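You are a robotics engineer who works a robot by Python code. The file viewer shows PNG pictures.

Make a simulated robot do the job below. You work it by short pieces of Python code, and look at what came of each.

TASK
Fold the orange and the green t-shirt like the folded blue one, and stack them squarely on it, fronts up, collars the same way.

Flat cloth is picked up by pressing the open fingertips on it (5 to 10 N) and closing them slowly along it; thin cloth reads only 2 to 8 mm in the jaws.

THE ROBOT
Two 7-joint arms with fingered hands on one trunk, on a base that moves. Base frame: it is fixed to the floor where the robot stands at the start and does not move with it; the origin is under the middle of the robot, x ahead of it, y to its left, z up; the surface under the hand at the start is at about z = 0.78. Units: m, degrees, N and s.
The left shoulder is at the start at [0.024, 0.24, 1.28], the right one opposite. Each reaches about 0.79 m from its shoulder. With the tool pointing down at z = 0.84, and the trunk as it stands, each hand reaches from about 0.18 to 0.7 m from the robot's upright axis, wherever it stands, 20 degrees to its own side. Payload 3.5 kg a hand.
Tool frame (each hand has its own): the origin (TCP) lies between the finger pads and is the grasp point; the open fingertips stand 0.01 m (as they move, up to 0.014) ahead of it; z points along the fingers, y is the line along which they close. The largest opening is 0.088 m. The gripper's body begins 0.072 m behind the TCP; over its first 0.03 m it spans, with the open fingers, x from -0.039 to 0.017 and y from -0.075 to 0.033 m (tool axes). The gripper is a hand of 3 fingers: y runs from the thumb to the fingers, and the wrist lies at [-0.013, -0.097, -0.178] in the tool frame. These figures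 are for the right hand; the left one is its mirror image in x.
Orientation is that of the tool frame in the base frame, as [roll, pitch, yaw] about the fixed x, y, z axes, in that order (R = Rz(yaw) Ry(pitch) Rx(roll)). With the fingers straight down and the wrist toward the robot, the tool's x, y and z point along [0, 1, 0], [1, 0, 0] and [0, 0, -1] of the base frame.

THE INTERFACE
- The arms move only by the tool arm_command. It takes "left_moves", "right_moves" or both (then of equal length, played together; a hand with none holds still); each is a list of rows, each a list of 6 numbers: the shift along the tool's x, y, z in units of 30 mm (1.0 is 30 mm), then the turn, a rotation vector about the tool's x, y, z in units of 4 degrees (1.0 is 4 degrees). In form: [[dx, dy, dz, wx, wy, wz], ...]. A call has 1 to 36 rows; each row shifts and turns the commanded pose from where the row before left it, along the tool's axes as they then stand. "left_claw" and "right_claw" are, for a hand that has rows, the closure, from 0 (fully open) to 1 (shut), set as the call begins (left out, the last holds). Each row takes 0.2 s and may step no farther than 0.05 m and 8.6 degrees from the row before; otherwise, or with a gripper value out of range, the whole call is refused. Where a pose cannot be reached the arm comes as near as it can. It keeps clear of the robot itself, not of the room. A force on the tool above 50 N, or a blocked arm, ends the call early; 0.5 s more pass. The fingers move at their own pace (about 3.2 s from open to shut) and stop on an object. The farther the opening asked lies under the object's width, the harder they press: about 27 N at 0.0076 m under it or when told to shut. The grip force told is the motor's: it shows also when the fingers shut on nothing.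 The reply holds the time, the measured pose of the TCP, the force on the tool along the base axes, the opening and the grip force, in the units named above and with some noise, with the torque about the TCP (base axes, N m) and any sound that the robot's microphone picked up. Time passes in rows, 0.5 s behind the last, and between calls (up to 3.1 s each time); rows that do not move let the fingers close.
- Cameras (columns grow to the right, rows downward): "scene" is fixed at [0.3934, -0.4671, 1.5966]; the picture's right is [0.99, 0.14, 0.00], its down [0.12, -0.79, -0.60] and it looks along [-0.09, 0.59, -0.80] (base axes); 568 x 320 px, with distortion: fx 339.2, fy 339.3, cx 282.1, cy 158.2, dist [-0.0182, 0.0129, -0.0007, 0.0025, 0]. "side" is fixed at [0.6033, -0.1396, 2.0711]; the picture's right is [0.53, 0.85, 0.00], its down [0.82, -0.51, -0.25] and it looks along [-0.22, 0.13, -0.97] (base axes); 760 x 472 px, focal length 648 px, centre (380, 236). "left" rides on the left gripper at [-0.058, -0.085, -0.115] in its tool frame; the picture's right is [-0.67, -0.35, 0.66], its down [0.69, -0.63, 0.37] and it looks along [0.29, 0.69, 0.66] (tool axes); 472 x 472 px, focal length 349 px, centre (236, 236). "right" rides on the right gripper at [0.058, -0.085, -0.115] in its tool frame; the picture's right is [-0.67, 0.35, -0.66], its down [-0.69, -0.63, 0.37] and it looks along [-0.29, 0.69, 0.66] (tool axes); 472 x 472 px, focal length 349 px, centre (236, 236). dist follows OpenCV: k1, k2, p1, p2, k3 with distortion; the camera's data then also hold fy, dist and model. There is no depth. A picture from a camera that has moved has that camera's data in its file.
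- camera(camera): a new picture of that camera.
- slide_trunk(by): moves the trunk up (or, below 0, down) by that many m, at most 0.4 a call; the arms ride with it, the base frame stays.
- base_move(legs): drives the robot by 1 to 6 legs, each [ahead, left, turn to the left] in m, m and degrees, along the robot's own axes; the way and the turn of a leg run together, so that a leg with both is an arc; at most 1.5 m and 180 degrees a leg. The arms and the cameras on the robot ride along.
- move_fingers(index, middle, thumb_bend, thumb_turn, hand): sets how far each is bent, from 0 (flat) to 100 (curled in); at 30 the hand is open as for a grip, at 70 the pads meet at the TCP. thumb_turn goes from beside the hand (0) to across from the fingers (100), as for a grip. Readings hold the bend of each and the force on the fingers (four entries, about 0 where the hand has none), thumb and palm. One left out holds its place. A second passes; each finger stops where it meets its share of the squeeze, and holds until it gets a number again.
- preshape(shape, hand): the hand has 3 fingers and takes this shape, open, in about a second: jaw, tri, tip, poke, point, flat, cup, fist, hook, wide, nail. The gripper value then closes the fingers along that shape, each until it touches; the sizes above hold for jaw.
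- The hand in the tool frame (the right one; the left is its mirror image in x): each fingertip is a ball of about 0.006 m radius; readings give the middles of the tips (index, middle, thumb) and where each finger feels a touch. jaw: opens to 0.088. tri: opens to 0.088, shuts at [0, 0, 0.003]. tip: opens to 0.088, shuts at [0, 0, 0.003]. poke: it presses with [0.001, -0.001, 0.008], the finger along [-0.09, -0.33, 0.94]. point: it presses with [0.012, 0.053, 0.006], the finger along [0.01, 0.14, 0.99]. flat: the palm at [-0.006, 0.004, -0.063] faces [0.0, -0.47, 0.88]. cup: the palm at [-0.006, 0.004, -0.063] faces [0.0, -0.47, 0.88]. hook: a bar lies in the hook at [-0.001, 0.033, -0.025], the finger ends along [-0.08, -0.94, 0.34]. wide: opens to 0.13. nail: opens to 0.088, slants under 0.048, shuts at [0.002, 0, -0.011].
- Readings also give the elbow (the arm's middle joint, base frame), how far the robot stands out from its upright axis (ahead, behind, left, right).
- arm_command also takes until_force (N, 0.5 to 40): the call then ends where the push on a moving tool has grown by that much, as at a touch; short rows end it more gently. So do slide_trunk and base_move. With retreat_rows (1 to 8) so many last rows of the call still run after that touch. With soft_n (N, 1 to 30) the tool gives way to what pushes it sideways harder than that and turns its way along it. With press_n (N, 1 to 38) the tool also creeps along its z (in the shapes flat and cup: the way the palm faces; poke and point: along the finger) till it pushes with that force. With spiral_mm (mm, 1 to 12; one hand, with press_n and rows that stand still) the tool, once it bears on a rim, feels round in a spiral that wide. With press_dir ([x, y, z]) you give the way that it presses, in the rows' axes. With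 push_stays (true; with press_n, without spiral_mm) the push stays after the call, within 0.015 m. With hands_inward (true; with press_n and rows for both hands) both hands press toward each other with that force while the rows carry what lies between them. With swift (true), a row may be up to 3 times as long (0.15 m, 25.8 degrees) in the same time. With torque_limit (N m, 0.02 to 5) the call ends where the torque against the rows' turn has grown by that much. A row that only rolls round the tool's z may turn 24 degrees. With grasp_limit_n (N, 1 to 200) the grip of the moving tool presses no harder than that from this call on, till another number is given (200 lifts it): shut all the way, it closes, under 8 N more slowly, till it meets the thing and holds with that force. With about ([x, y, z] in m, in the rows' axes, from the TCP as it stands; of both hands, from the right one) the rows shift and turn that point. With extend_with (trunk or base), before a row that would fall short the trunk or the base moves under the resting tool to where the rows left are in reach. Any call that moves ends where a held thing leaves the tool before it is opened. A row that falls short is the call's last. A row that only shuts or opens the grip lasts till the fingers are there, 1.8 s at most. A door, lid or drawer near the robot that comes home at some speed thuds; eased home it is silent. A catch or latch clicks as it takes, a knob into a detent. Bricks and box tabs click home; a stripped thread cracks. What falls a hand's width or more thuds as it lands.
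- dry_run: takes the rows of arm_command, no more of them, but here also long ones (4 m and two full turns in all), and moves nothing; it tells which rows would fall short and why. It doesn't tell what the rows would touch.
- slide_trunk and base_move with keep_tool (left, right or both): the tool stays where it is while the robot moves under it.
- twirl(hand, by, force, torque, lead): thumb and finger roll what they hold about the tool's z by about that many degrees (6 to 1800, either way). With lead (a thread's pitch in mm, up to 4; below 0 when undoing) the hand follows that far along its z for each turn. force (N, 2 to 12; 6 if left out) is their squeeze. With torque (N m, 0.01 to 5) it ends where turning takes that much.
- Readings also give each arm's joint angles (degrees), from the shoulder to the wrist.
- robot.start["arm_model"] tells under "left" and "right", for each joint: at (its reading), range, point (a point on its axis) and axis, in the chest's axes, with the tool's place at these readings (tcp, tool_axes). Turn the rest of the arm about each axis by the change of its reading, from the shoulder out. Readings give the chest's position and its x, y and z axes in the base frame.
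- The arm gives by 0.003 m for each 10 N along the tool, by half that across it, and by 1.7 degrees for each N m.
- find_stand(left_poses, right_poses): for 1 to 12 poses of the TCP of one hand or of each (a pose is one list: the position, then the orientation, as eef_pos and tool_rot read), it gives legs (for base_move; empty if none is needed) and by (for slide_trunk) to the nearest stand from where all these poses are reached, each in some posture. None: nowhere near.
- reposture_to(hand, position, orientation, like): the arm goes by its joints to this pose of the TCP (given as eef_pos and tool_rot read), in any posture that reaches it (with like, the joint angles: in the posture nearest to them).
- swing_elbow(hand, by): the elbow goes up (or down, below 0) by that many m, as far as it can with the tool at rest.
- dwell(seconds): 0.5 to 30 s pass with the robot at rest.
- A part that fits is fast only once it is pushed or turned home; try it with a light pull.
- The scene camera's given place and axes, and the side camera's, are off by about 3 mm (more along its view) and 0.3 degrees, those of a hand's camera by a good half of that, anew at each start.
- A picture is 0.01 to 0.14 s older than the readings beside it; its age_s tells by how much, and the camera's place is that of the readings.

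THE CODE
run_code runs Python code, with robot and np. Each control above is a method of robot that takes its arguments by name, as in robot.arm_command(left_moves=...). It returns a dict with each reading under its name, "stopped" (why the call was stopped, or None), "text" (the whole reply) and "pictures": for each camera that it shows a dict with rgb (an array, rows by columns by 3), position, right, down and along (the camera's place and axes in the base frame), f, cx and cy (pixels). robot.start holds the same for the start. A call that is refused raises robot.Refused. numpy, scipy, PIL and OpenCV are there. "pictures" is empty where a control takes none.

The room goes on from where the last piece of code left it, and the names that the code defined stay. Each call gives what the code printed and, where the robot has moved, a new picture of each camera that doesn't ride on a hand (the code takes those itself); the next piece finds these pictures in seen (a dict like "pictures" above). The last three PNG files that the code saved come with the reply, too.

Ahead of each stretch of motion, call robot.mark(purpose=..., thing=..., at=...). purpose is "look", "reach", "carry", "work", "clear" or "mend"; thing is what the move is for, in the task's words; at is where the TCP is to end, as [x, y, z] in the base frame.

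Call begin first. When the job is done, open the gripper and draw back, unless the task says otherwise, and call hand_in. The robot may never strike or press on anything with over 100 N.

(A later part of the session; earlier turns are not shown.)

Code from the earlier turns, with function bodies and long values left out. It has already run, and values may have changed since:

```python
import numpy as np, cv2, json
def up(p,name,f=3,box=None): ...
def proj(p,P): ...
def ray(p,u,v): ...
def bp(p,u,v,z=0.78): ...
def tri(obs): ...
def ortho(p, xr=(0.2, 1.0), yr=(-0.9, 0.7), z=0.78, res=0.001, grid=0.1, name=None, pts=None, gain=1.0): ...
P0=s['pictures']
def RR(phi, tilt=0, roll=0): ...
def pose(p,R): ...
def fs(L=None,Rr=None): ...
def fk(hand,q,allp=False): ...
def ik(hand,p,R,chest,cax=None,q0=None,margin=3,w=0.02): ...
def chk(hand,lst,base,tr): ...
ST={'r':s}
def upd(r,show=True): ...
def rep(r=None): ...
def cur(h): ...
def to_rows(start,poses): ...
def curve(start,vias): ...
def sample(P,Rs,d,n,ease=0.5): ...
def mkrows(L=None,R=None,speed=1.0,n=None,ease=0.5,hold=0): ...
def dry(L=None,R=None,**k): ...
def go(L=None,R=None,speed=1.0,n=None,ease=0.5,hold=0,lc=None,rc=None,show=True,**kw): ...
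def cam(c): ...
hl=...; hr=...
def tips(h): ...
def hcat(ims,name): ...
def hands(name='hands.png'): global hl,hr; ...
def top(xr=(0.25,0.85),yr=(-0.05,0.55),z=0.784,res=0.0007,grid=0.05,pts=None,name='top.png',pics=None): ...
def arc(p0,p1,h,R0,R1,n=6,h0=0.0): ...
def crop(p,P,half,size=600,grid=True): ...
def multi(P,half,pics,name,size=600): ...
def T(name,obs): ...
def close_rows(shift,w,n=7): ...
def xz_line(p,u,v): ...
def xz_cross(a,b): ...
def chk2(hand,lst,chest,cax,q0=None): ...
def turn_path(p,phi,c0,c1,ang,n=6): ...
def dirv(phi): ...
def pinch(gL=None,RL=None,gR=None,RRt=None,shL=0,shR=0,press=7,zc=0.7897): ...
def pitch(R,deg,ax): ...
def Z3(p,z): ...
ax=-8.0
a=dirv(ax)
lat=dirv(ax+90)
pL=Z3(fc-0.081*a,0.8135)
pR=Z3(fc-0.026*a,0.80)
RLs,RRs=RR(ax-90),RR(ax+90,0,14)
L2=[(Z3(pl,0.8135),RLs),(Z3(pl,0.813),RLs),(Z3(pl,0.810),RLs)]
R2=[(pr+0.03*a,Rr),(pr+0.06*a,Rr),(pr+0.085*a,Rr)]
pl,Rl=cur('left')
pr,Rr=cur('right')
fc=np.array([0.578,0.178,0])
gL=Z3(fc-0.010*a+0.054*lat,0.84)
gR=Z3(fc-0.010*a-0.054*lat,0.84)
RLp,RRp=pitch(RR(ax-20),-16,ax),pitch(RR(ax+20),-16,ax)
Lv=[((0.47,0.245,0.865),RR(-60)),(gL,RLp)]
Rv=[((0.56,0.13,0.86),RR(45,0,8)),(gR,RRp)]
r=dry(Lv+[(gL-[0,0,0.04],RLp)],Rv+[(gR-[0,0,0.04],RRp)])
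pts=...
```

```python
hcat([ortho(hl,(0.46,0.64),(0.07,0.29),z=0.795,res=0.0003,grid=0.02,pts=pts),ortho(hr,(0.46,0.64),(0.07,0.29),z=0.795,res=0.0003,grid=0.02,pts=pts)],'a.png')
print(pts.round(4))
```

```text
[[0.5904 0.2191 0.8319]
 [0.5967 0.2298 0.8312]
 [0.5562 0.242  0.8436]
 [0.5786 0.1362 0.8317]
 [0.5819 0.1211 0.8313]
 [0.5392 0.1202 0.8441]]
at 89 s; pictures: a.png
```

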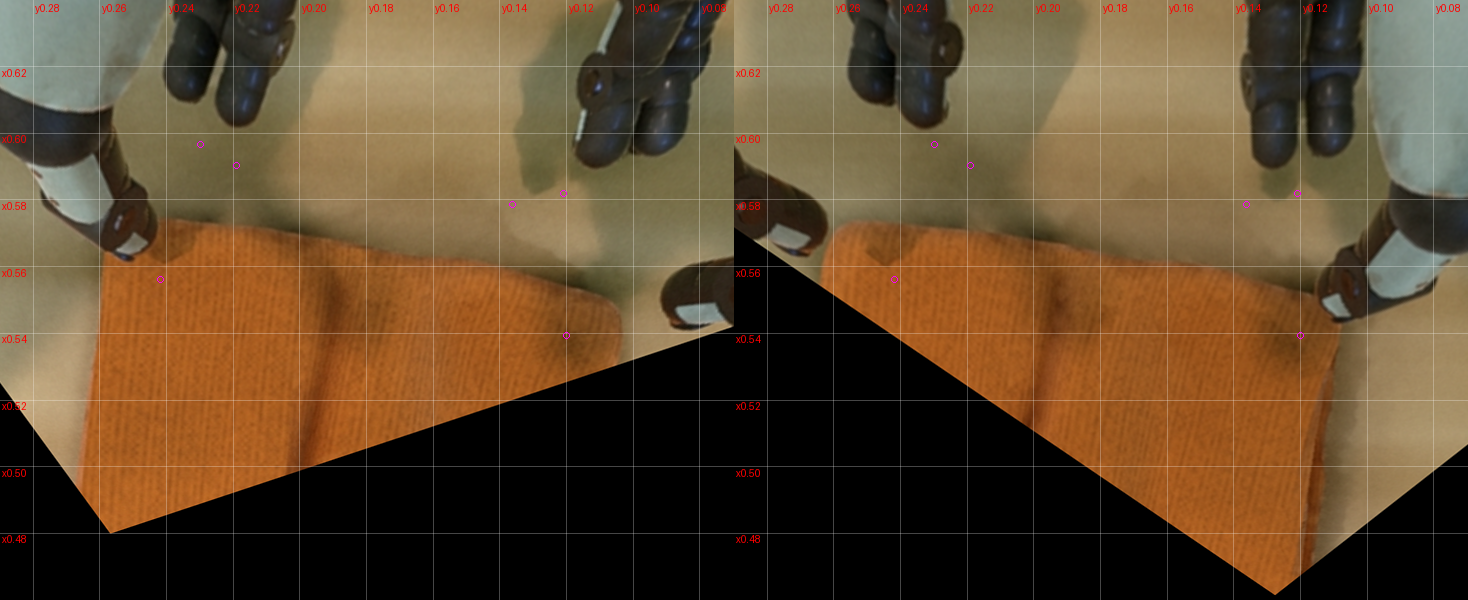

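```python
pl,_=cur('left'); pr,_=cur('right')
RLp,RRp=pitch(RR(ax-20),-12,ax),pitch(RR(ax+20),-12,ax)
gL=np.array([0.5623,0.2335,0.7955]); gR=np.array([0.5460,0.1290,0.7955])
go([(gL+[0,0,0.015],RLp),(gL,RLp)],[(gR+[0,0,0.015],RRp),(gR,RRp)],n=5,ease=1.0)
print(tips('left').round(4),tips('right').round(4))
robot.mark(purpose='work',thing='orange t-shirt',at=[0.55,0.24,0.798])
r=upd(robot.arm_command(left_moves=close_rows(-0.012,0.027,8),right_moves=close_rows(-0.012,0.027,8),left_claw=1,right_claw=1))
hands(); top(yr=(-0.1,0.5),z=0.795)
```

```text
t 90.4 stopped None base [0.0528, 0.1882, -0.0] chest [0.0599, 0.1866, 1.1677]
  left [0.5621, 0.2338, 0.7955] [-168.9, 4.3, 62.1] F [-2.0, -0.2, 0.3] w 0.0307 gf 0.0 elb [0.309, 0.478, 0.946] q [43, 19, -35, 87, 60, -92, 47]
  right [0.5456, 0.1297, 0.7948] [-168.8, -4.2, 101.5] F [-0.2, -0.2, 0.4] w 0.0302 gf 0.0 elb [0.352, -0.159, 1.02] q [57, 35, -64, 94, 64, -82, 84]
[[0.5776 0.2202 0.7885]
 [0.584  0.2309 0.7881]
 [0.5429 0.2436 0.7974]] [[0.5642 0.1405 0.7874]
 [0.5675 0.1253 0.7873]
 [0.524  0.1245 0.797 ]]
t 92.6 stopped None base [0.0528, 0.1882, -0.0] chest [0.0594, 0.1865, 1.1678]
  left [0.5522, 0.239, 0.7983] [-168.9, 4.4, 62.1] F [0.0, -1.0, 2.5] w 0.0 gf 27.0 elb [0.303, 0.486, 0.942] q [42, 20, -35, 90, 61, -94, 48]
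  right [0.5342, 0.1266, 0.7978] [-168.8, -4.2, 101.5] F [-0.7, 2.9, 1.6] w 0.0 gf 26.6 elb [0.348, -0.167, 1.019] q [56, 36, -64, 98, 63, -84, 86]
at 93 s; pictures: scene, side, hands.png, top.png
```

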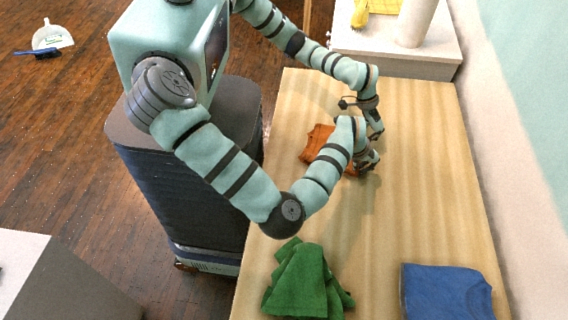

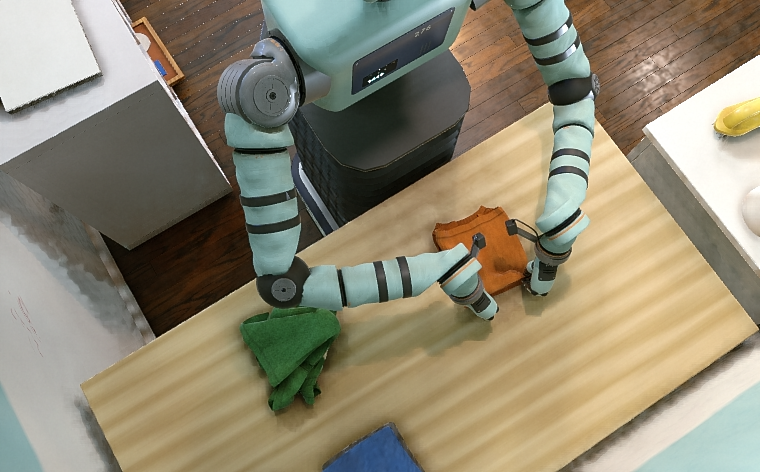

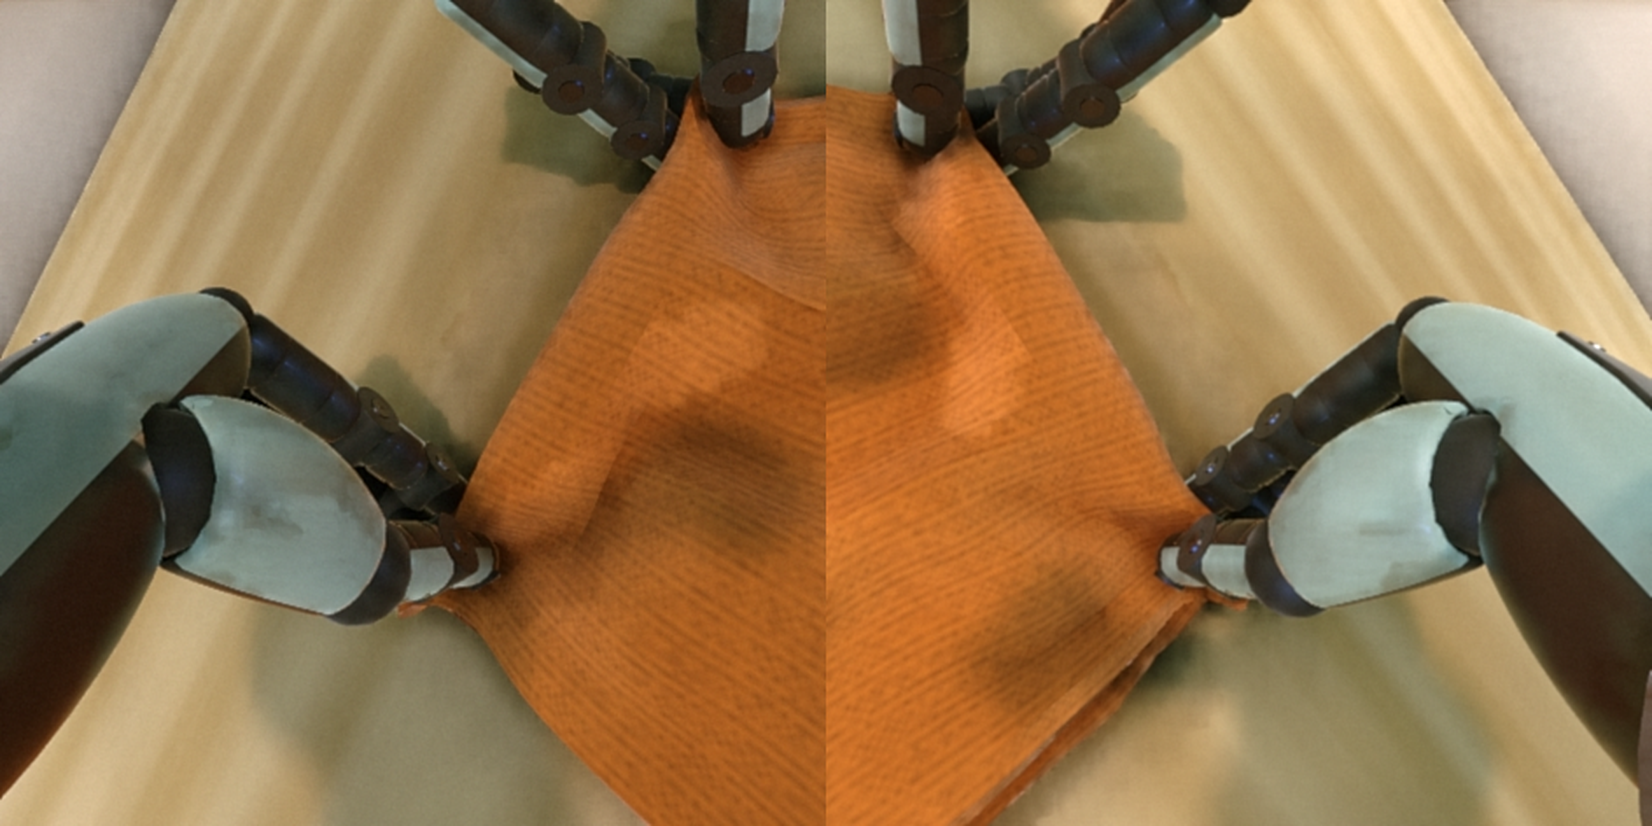

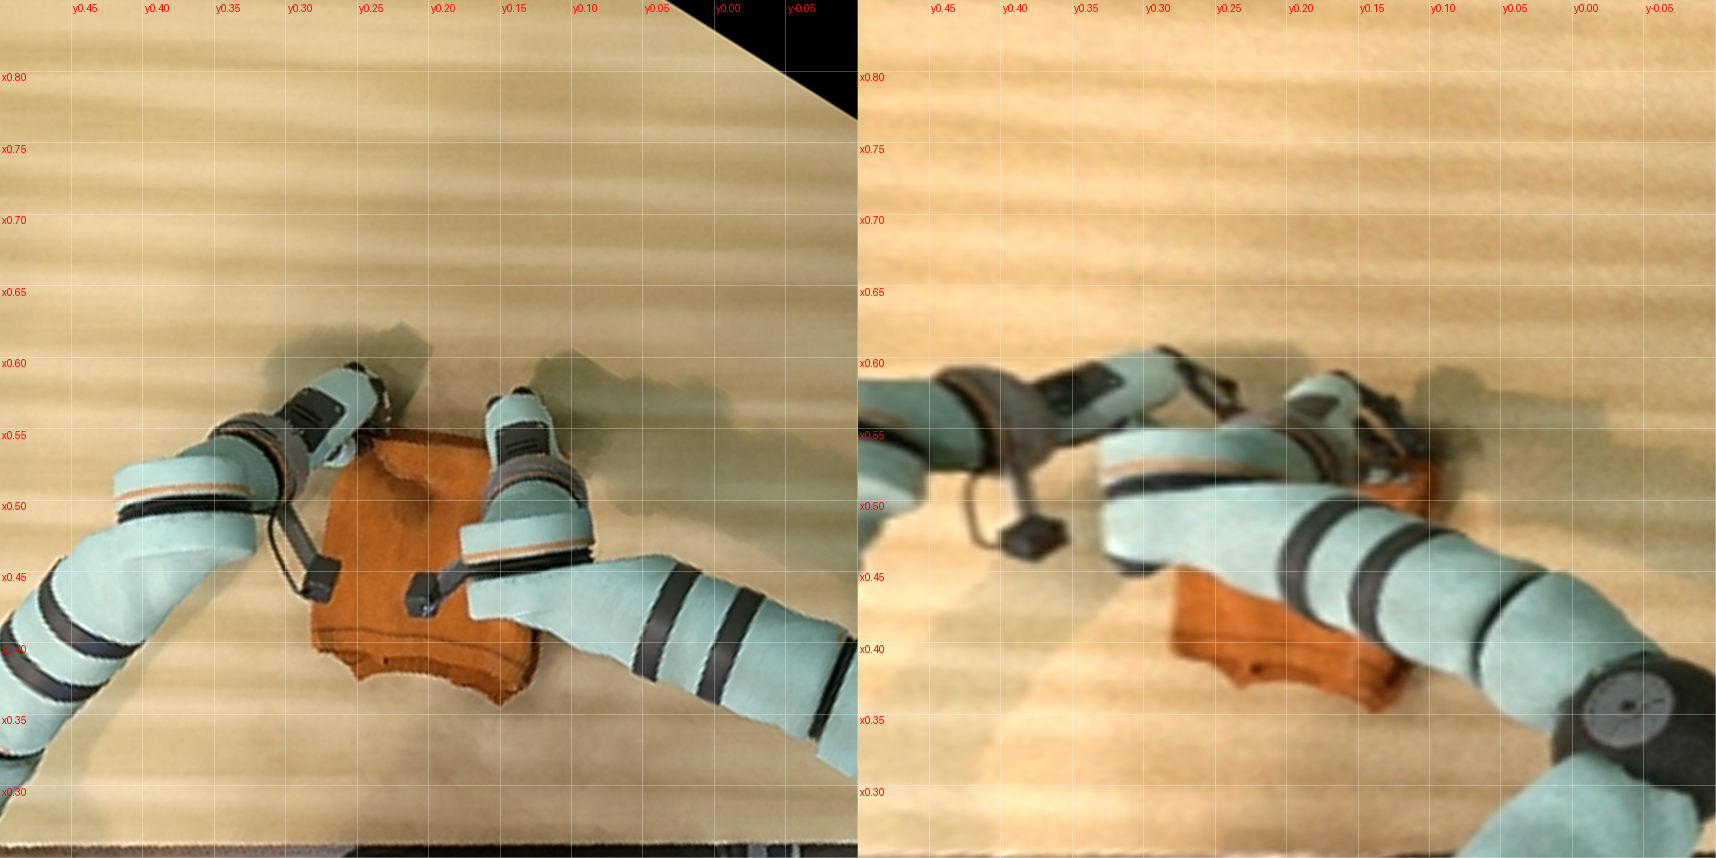

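```python
S,C=cam('side'),cam('scene')
hcat([ortho(p,(0.6,0.88),(-0.33,-0.09),z=0.809,res=0.0004,grid=0.02) for p in (C,S,P0['right'])],'blue.png')
pl,Rl=cur('left'); pr,Rr=cur('right'); m0=(pl+pr)/2; dv=pl-pr; axh=np.degrees(np.arctan2(dv[1],dv[0]))-90; half=np.linalg.norm(dv[:2])/2
print(m0,axh,half)
def pair(m,ax,tilt,half,spl=20):
    m=np.array(m,float); l=dirv(ax+90)
    return (m+half*l,pitch(RR(ax-spl),tilt,ax)),(m-half*l,pitch(RR(ax+spl),tilt,ax))
def pairs(lst,half,spl=20):
    P=[pair(m,ax,t,half,spl) for m,ax,t in lst]; return [p[0] for p in P],[p[1] for p in P]
half+=0.001
Lv,Rv=pairs([(m0+[-0.002,0,0.04],axh,-12),(m0+[-0.005,0,0.12],axh,-8),((0.555,0.175,0.99),-6,0),((0.66,0.13,1.04),0,12)],half)
r=dry(Lv,Rv,speed=0.55)
if 'short' not in r['text']:
    robot.mark(purpose='carry',thing='orange t-shirt',at=[0.66,0.13,1.04])
    go(Lv,Rv,speed=0.55); hands(); print(ST['r']['stands out'])
    S,C=cam('side'),cam('scene'); multi((0.66,0.13,0.95),0.17,[S,C],'a.png',700)
```

```text
[0.5432  0.1828  0.79805] -9.098229145547535 0.05691607857187633
DRY every row is in reach
left fingertips at the last pose, as now bent (base frame): [[0.662, 0.182, 1.036], [0.666, 0.196, 1.037], [0.652, 0.19, 1.034]]
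right fingertips at the last pose, as now bent (base frame): [[0.662, 0.08, 1.037], [0.667, 0.066, 1.038], [0.652, 0.071, 1.035]]
t 96.9 stopped None base [0.0528, 0.1882, -0.0] chest [0.0604, 0.1861, 1.1684]
  left [0.66, 0.1873, 1.0388] [168.8, -4.2, 70.3] F [-0.2, -0.8, 0.1] w 0.0 gf 27.0 elb [0.393, 0.438, 1.054] q [68, 18, -32, 89, 56, -103, 63]
  right [0.6604, 0.0729, 1.0396] [168.7, 3.9, 109.6] F [-1.3, 3.1, -1.3] w 0.0 gf 27.2 elb [0.374, -0.2, 1.127] q [73, 48, -48, 99, 71, -83, 65]
[0.65, 0.24, 0.32, 0.46]
at 98 s; pictures: scene, side, blue.png, hands.png, a.png
```

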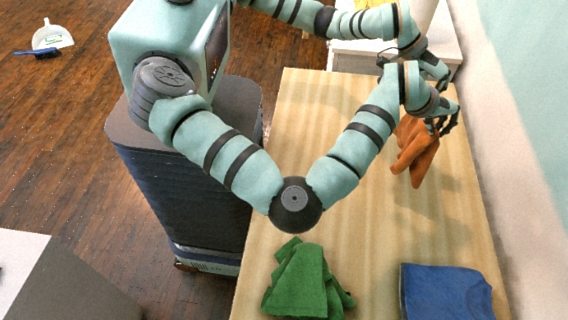

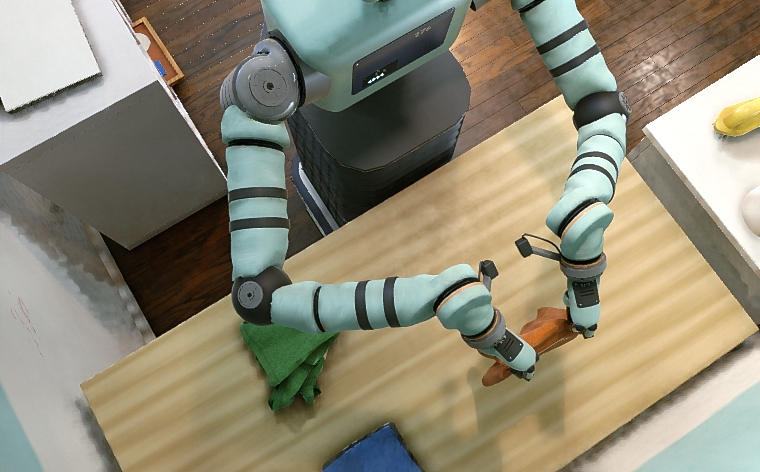

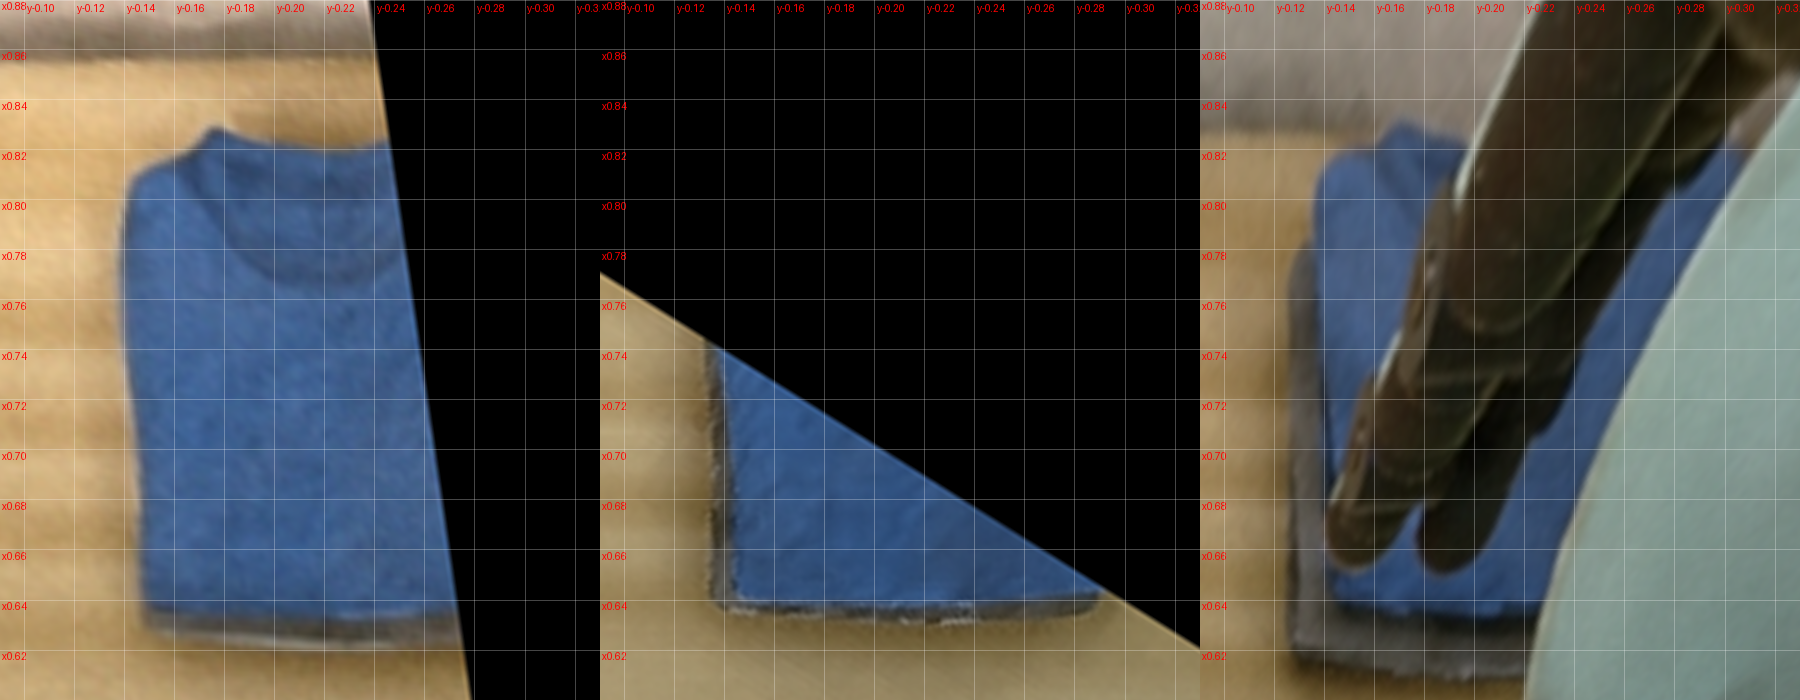

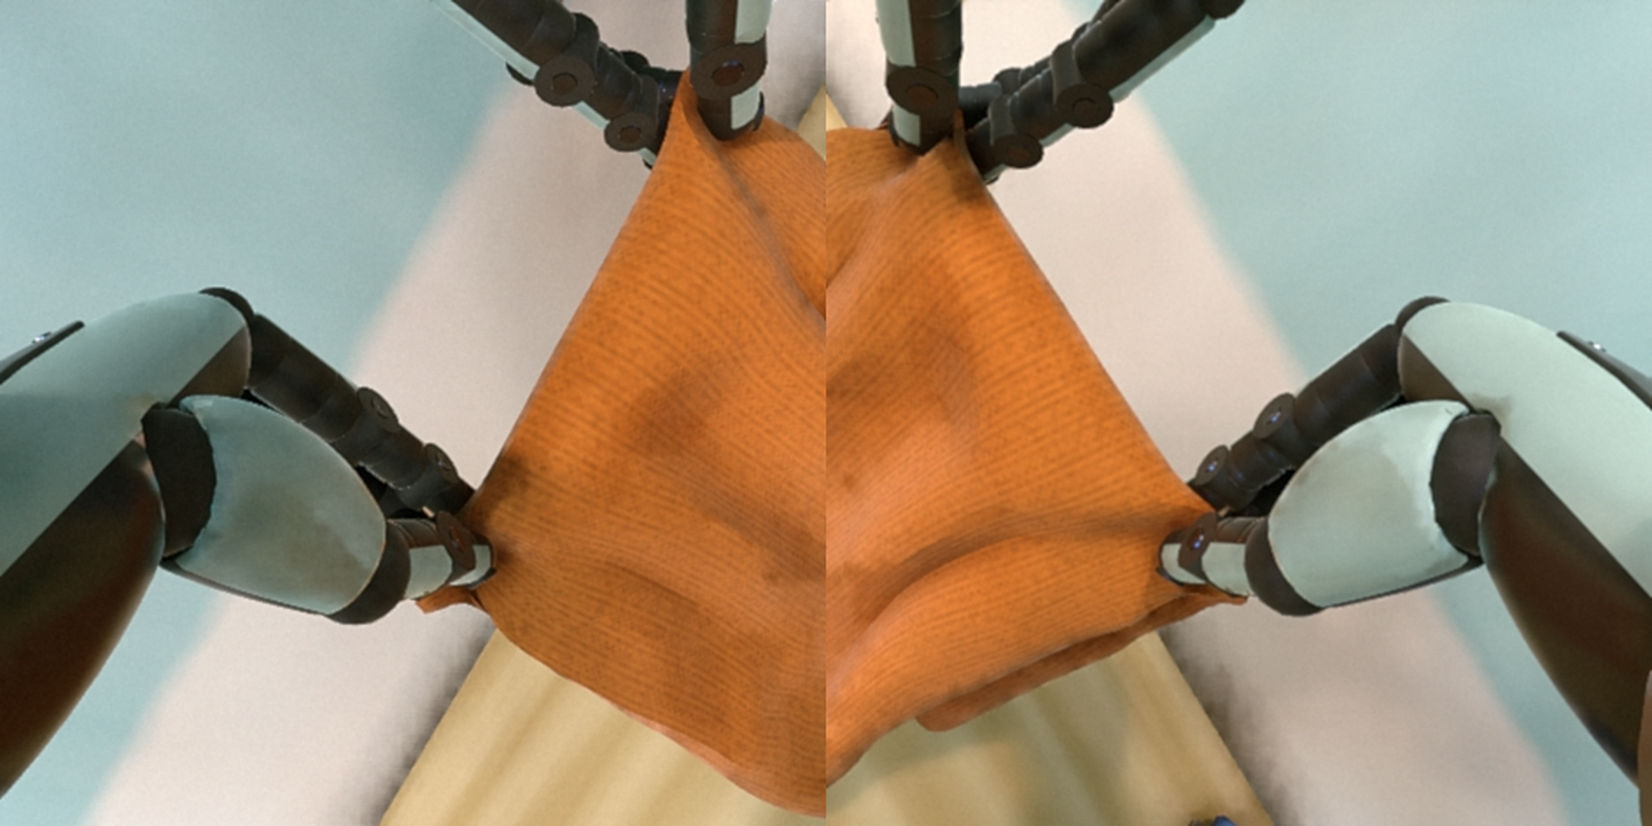

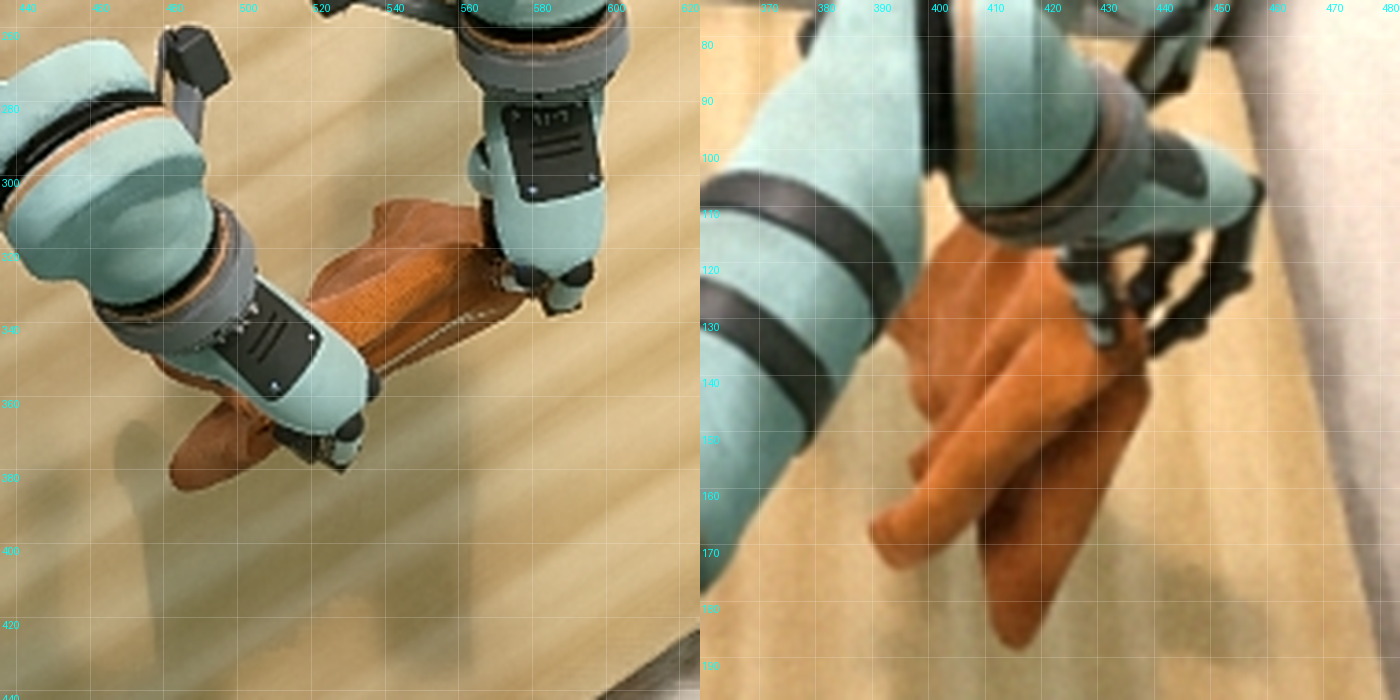

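```python
T('collar half right corner',[(S,484,383),(C,416,188)])
T('hem half right corner',[(S,478,350),(C,394,173)])
T('hem half left corner',[(S,539,308),(C,394,131)])
for z in (0.85,0.87,0.89): print(z,bp(C,416,188,z).round(3),bp(C,394,173,z).round(3),bp(C,397,157,z).round(3))
print('right wall',bp(S,30,440,0.975),bp(P0['side'],60/2,860/2,0.975))
# test the placing from a stand 0.35 to the right (same rows, shifted)
oy=0.35
Lv,Rv=pairs([((0.815,-0.219+oy,1.02),0,25),((0.825,-0.219+oy,0.975),0,32),((0.76,-0.219+oy,0.93),0,40),((0.66,-0.219+oy,0.835),0,40)],half)
r=dry(Lv,Rv)
```

```text
collar half right corner [0.6703 0.0452 0.8427] [[-0.0, 0.2], [-0.1, -0.1]]
hem half right corner [0.6119 0.0673 0.865 ] [[-0.2, -1.4], [0.9, 0.5]]
hem half left corner [0.6111 0.2012 0.8819] [[0.0, 0.4], [-0.3, -0.2]]
0.85 [0.668 0.04  0.85 ] [0.614 0.08  0.85 ] [0.625 0.135 0.85 ]
0.87 [0.661 0.027 0.87 ] [0.608 0.065 0.87 ] [0.619 0.119 0.87 ]
0.89 [0.653 0.013 0.89 ] [0.602 0.05  0.89 ] [0.613 0.103 0.89 ]
right wall [ 0.34796242 -0.64645037  0.975     ] [ 0.3337206  -0.64003416  0.975     ]
DRY every row is in reach
left fingertips at the last pose, as now bent (base frame): [[0.663, 0.184, 0.833], [0.666, 0.197, 0.835], [0.655, 0.191, 0.827]]
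right fingertips at the last pose, as now bent (base frame): [[0.664, 0.079, 0.834], [0.668, 0.066, 0.838], [0.655, 0.07, 0.828]]
at 98 s; pictures: scene, side
```

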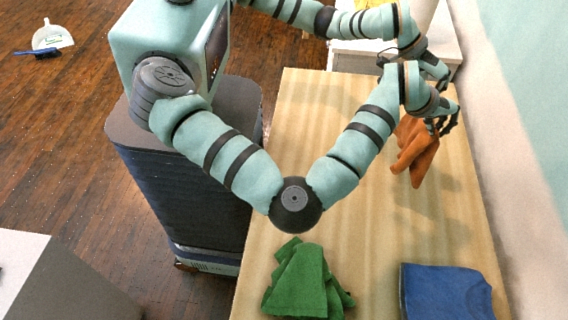

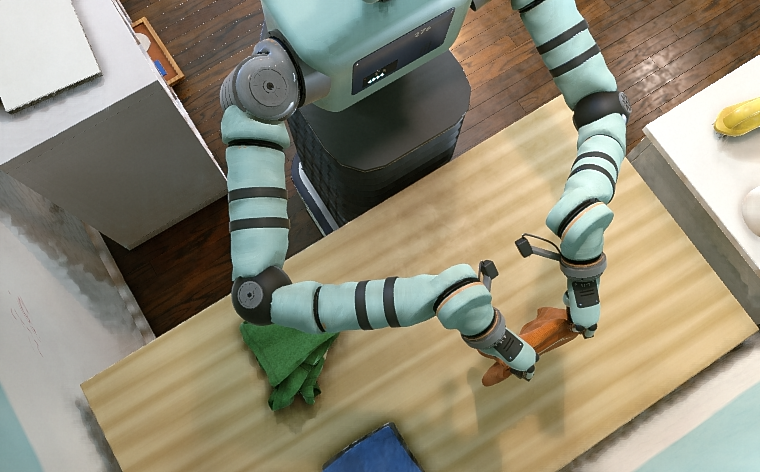

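```python
Lv,Rv=pairs([((0.79,0.145,1.045),0,50)],half)
r=dry(Lv,Rv,speed=0.7)
if 'short' not in r['text']:
    robot.mark(purpose='carry',thing='orange t-shirt',at=[0.79,0.145,1.045])
    go(Lv,Rv,speed=0.7); hands(); print(ST['r']['stands out'])
    S,C=cam('side'),cam('scene'); multi((0.78,0.145,0.95),0.17,[S,C],'a.png',800)
```

```text
DRY every row is in reach
left fingertips at the last pose, as now bent (base frame): [[0.793, 0.198, 1.044], [0.796, 0.212, 1.047], [0.786, 0.206, 1.037]]
right fingertips at the last pose, as now bent (base frame): [[0.793, 0.095, 1.045], [0.797, 0.081, 1.049], [0.786, 0.086, 1.037]]
t 100.6 stopped None base [0.0528, 0.1882, -0.0] chest [0.061, 0.1863, 1.1684]
  left [0.79, 0.2026, 1.0454] [131.9, -14.8, 76.7] F [-0.7, -2.5, -0.9] w 0.0 gf 27.3 elb [0.389, 0.443, 1.046] q [67, 19, -40, 70, 0, -47, 60]
  right [0.7899, 0.0873, 1.0454] [131.8, 15.3, 103.4] F [0.5, 1.1, 1.0] w 0.0 gf 26.6 elb [0.379, -0.145, 1.061] q [65, 34, -46, 78, 5, -43, 63]
[0.76, 0.24, 0.33, 0.41]
at 103 s; pictures: scene, side, hands.png, a.png
```

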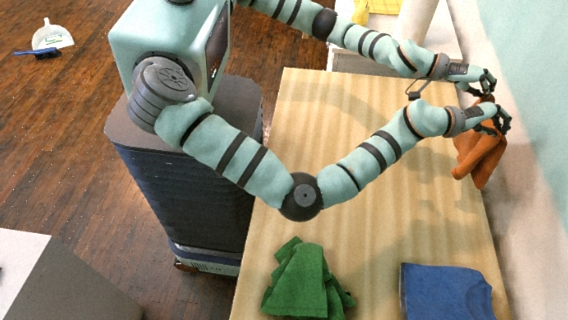

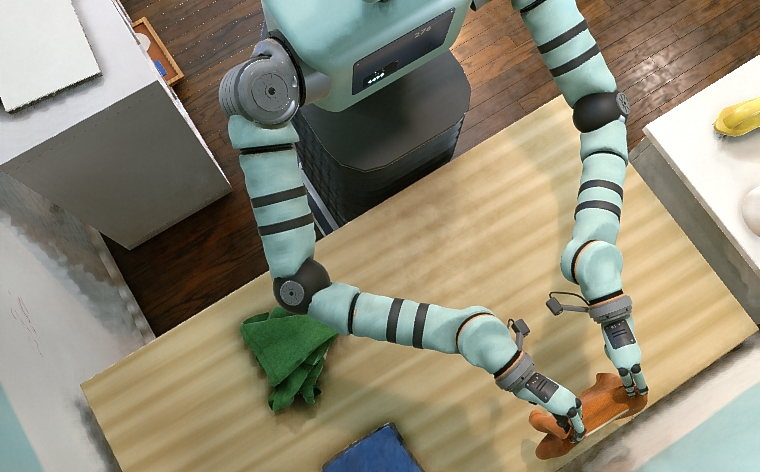

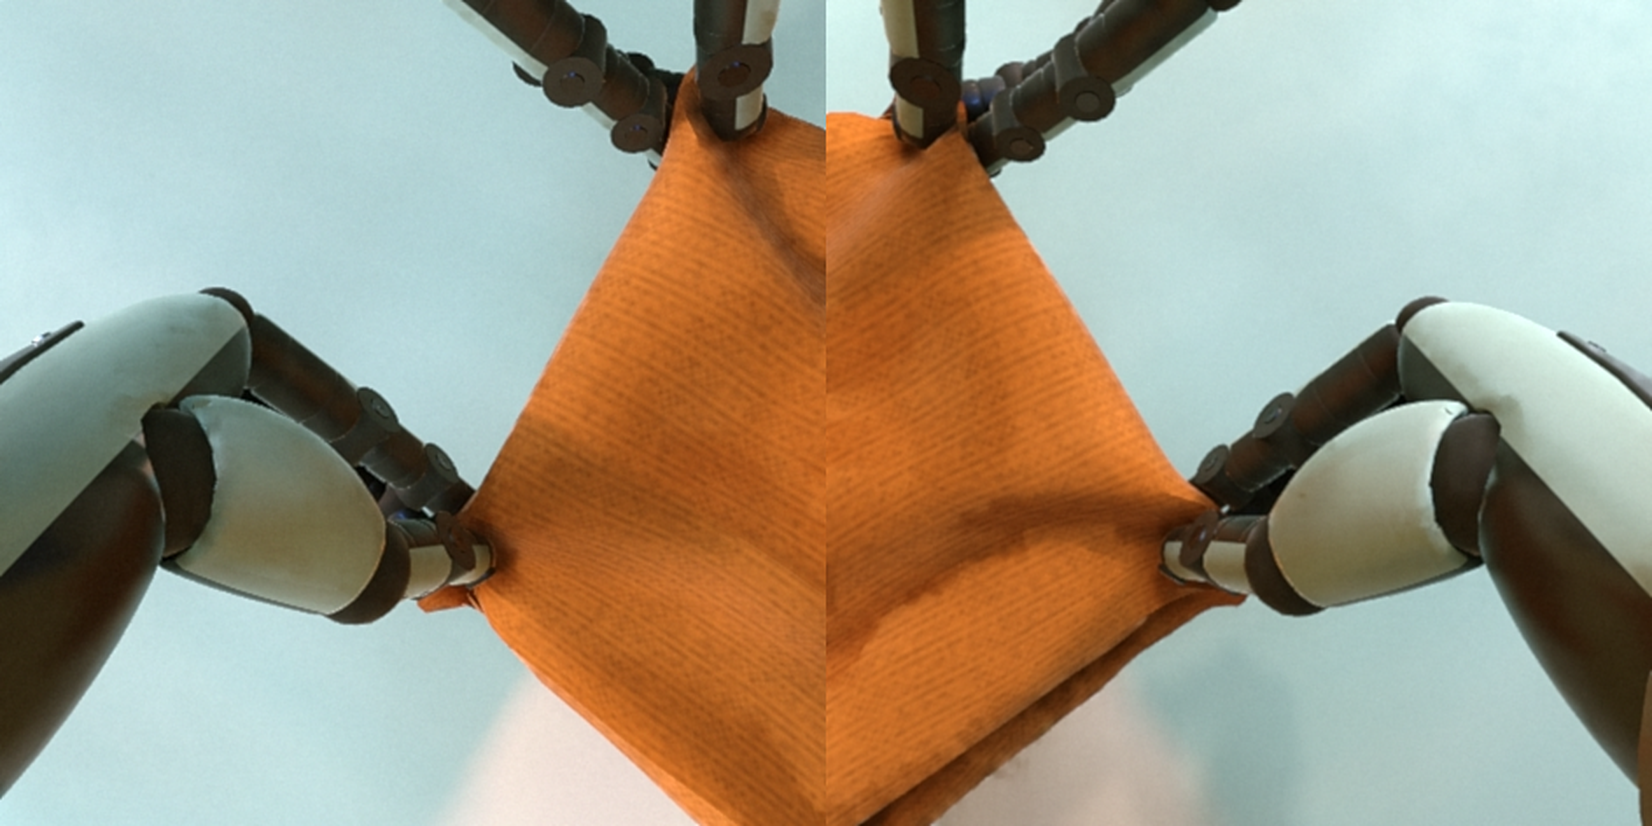

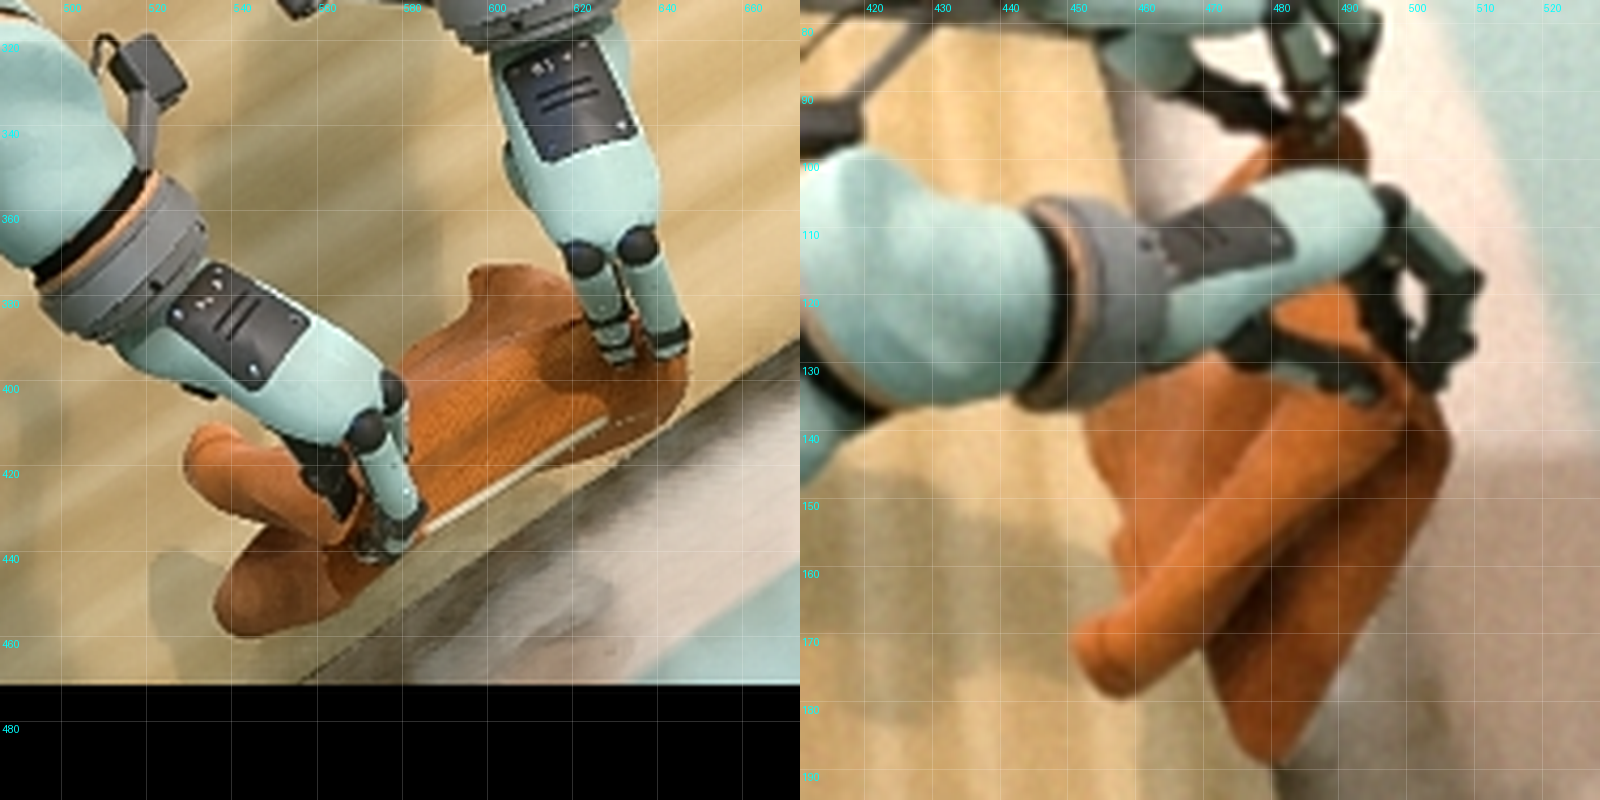

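```python
T('collar half right corner',[(S,538,457),(C,480,188.5)])
T('hem half right corner',[(S,530,417),(C,454,177)])
T('hem half left corner',[(S,597,375),(C,452,136)])
oy=0.365
Lv,Rv=pairs([((0.85,-0.219+oy,1.02),0,55),((0.85,-0.219+oy,0.975),0,55),((0.80,-0.219+oy,0.965),0,55),((0.73,-0.219+oy,0.92),0,48),((0.66,-0.219+oy,0.835),0,28)],half)
r=dry(Lv,Rv)
```

```text
collar half right corner [0.8239 0.0516 0.8641] [[-0.0, -0.7], [0.5, 0.3]]
hem half right corner [0.762  0.0779 0.8657] [[-0.0, 0.3], [-0.2, -0.1]]
hem half left corner [0.7707 0.2195 0.8705] [[0.3, 3.4], [-2.0, -1.1]]
DRY every row is in reach
left fingertips at the last pose, as now bent (base frame): [[0.663, 0.2, 0.832], [0.667, 0.214, 0.834], [0.655, 0.209, 0.828]]
right fingertips at the last pose, as now bent (base frame): [[0.664, 0.096, 0.833], [0.669, 0.082, 0.835], [0.654, 0.086, 0.829]]
at 103 s; pictures: scene, side
```

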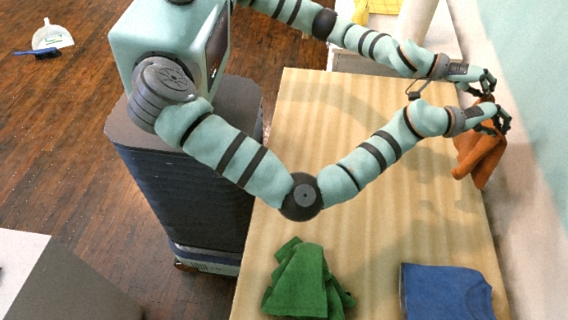

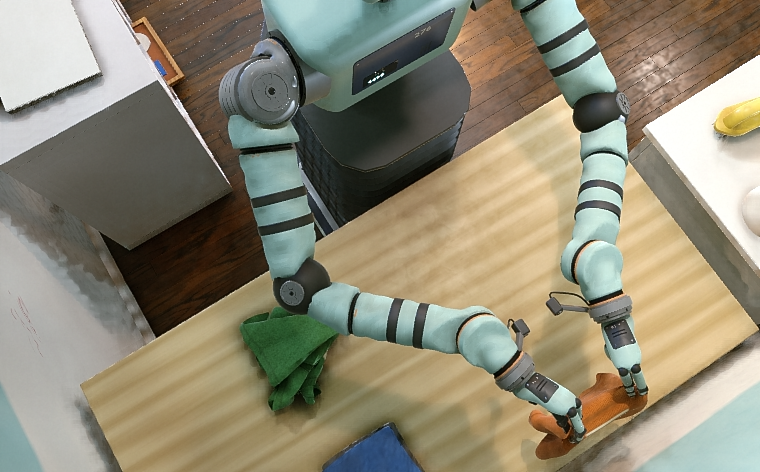

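```python
robot.mark(purpose='carry',thing='orange t-shirt',at=[0.79,-0.22,1.045])
upd(robot.base_move(legs=[[0.0,-0.365,0]])); print(ST['r']['stands out'])
S,C=cam('side'),cam('scene'); up(C,'a.png',4,(330,130,568,320))
```

```text
t 105.4 stopped None base [0.0514, -0.1752, 0.2] chest [0.0612, -0.1775, 1.1684]
  left [0.7905, -0.1568, 1.0455] [131.9, -14.9, 77.0] F [-0.8, -1.1, -0.5] w 0.0 gf 26.7 elb [0.388, 0.083, 1.046] q [67, 19, -40, 70, 0, -47, 60]
  right [0.791, -0.2724, 1.0452] [131.8, 15.3, 103.7] F [0.1, 1.8, -0.4] w 0.0 gf 26.8 elb [0.381, -0.506, 1.06] q [65, 34, -46, 77, 5, -43, 63]
[0.76, 0.24, 0.33, 0.41]
at 106 s; pictures: scene, side, a.png
```

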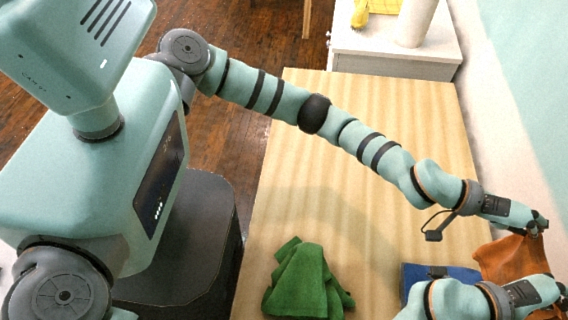

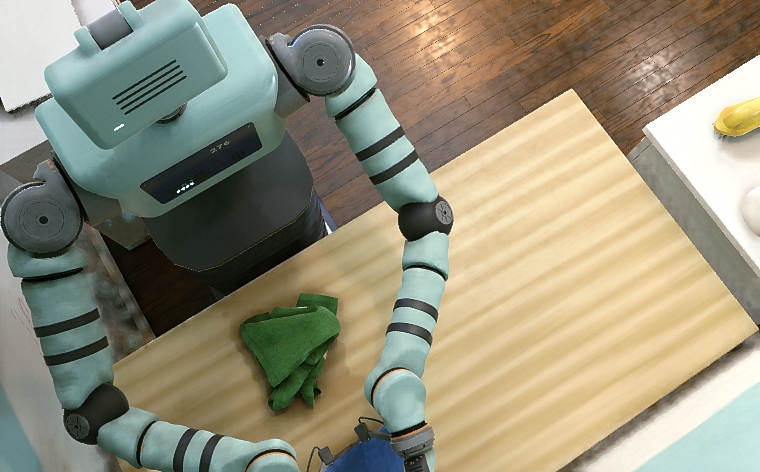

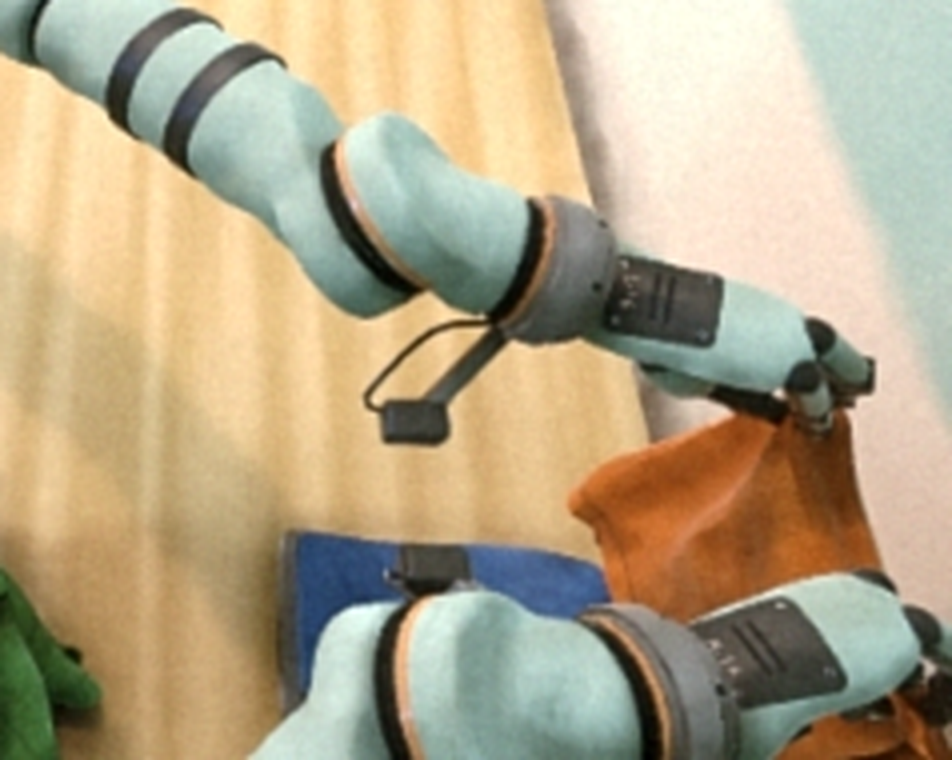

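```python
yc=-0.220; axp=-1.0
Lv,Rv=pairs([((0.84,yc,1.025),axp,54),((0.849,yc,0.987),axp,55),((0.815,yc,0.976),axp,55),((0.772,yc,0.947),axp,53)],half)
r=dry(Lv,Rv,speed=0.5)
if 'short' not in r['text']:
    robot.mark(purpose='carry',thing='orange t-shirt',at=[0.652,yc,0.835])
    go(Lv,Rv,speed=0.5); hands()
    S,C=cam('side'),cam('scene'); up(C,'a.png',4,(330,130,568,320)); print(proj(C,cur('left')[0]))
```

```text
DRY every row is in reach
left fingertips at the last pose, as now bent (base frame): [[0.776, -0.166, 0.946], [0.779, -0.153, 0.949], [0.77, -0.158, 0.939]]
right fingertips at the last pose, as now bent (base frame): [[0.776, -0.269, 0.948], [0.779, -0.284, 0.951], [0.768, -0.278, 0.94]]
t 108.7 stopped None base [0.0514, -0.1751, 0.2] chest [0.0603, -0.1762, 1.1688]
  left [0.7725, -0.1607, 0.9471] [128.6, -15.9, 76.9] F [-2.1, -2.1, -0.2] w 0.0 gf 27.0 elb [0.347, 0.061, 0.98] q [54, 11, -35, 64, -31, -33, 67]
  right [0.7708, -0.2765, 0.9474] [128.4, 15.9, 101.1] F [0.9, 1.5, 0.8] w 0.0 gf 27.6 elb [0.339, -0.485, 0.982] q [50, 24, -38, 74, -25, -34, 70]
[494.63443315 254.23551076]
at 109 s; pictures: scene, side, hands.png, a.png
```

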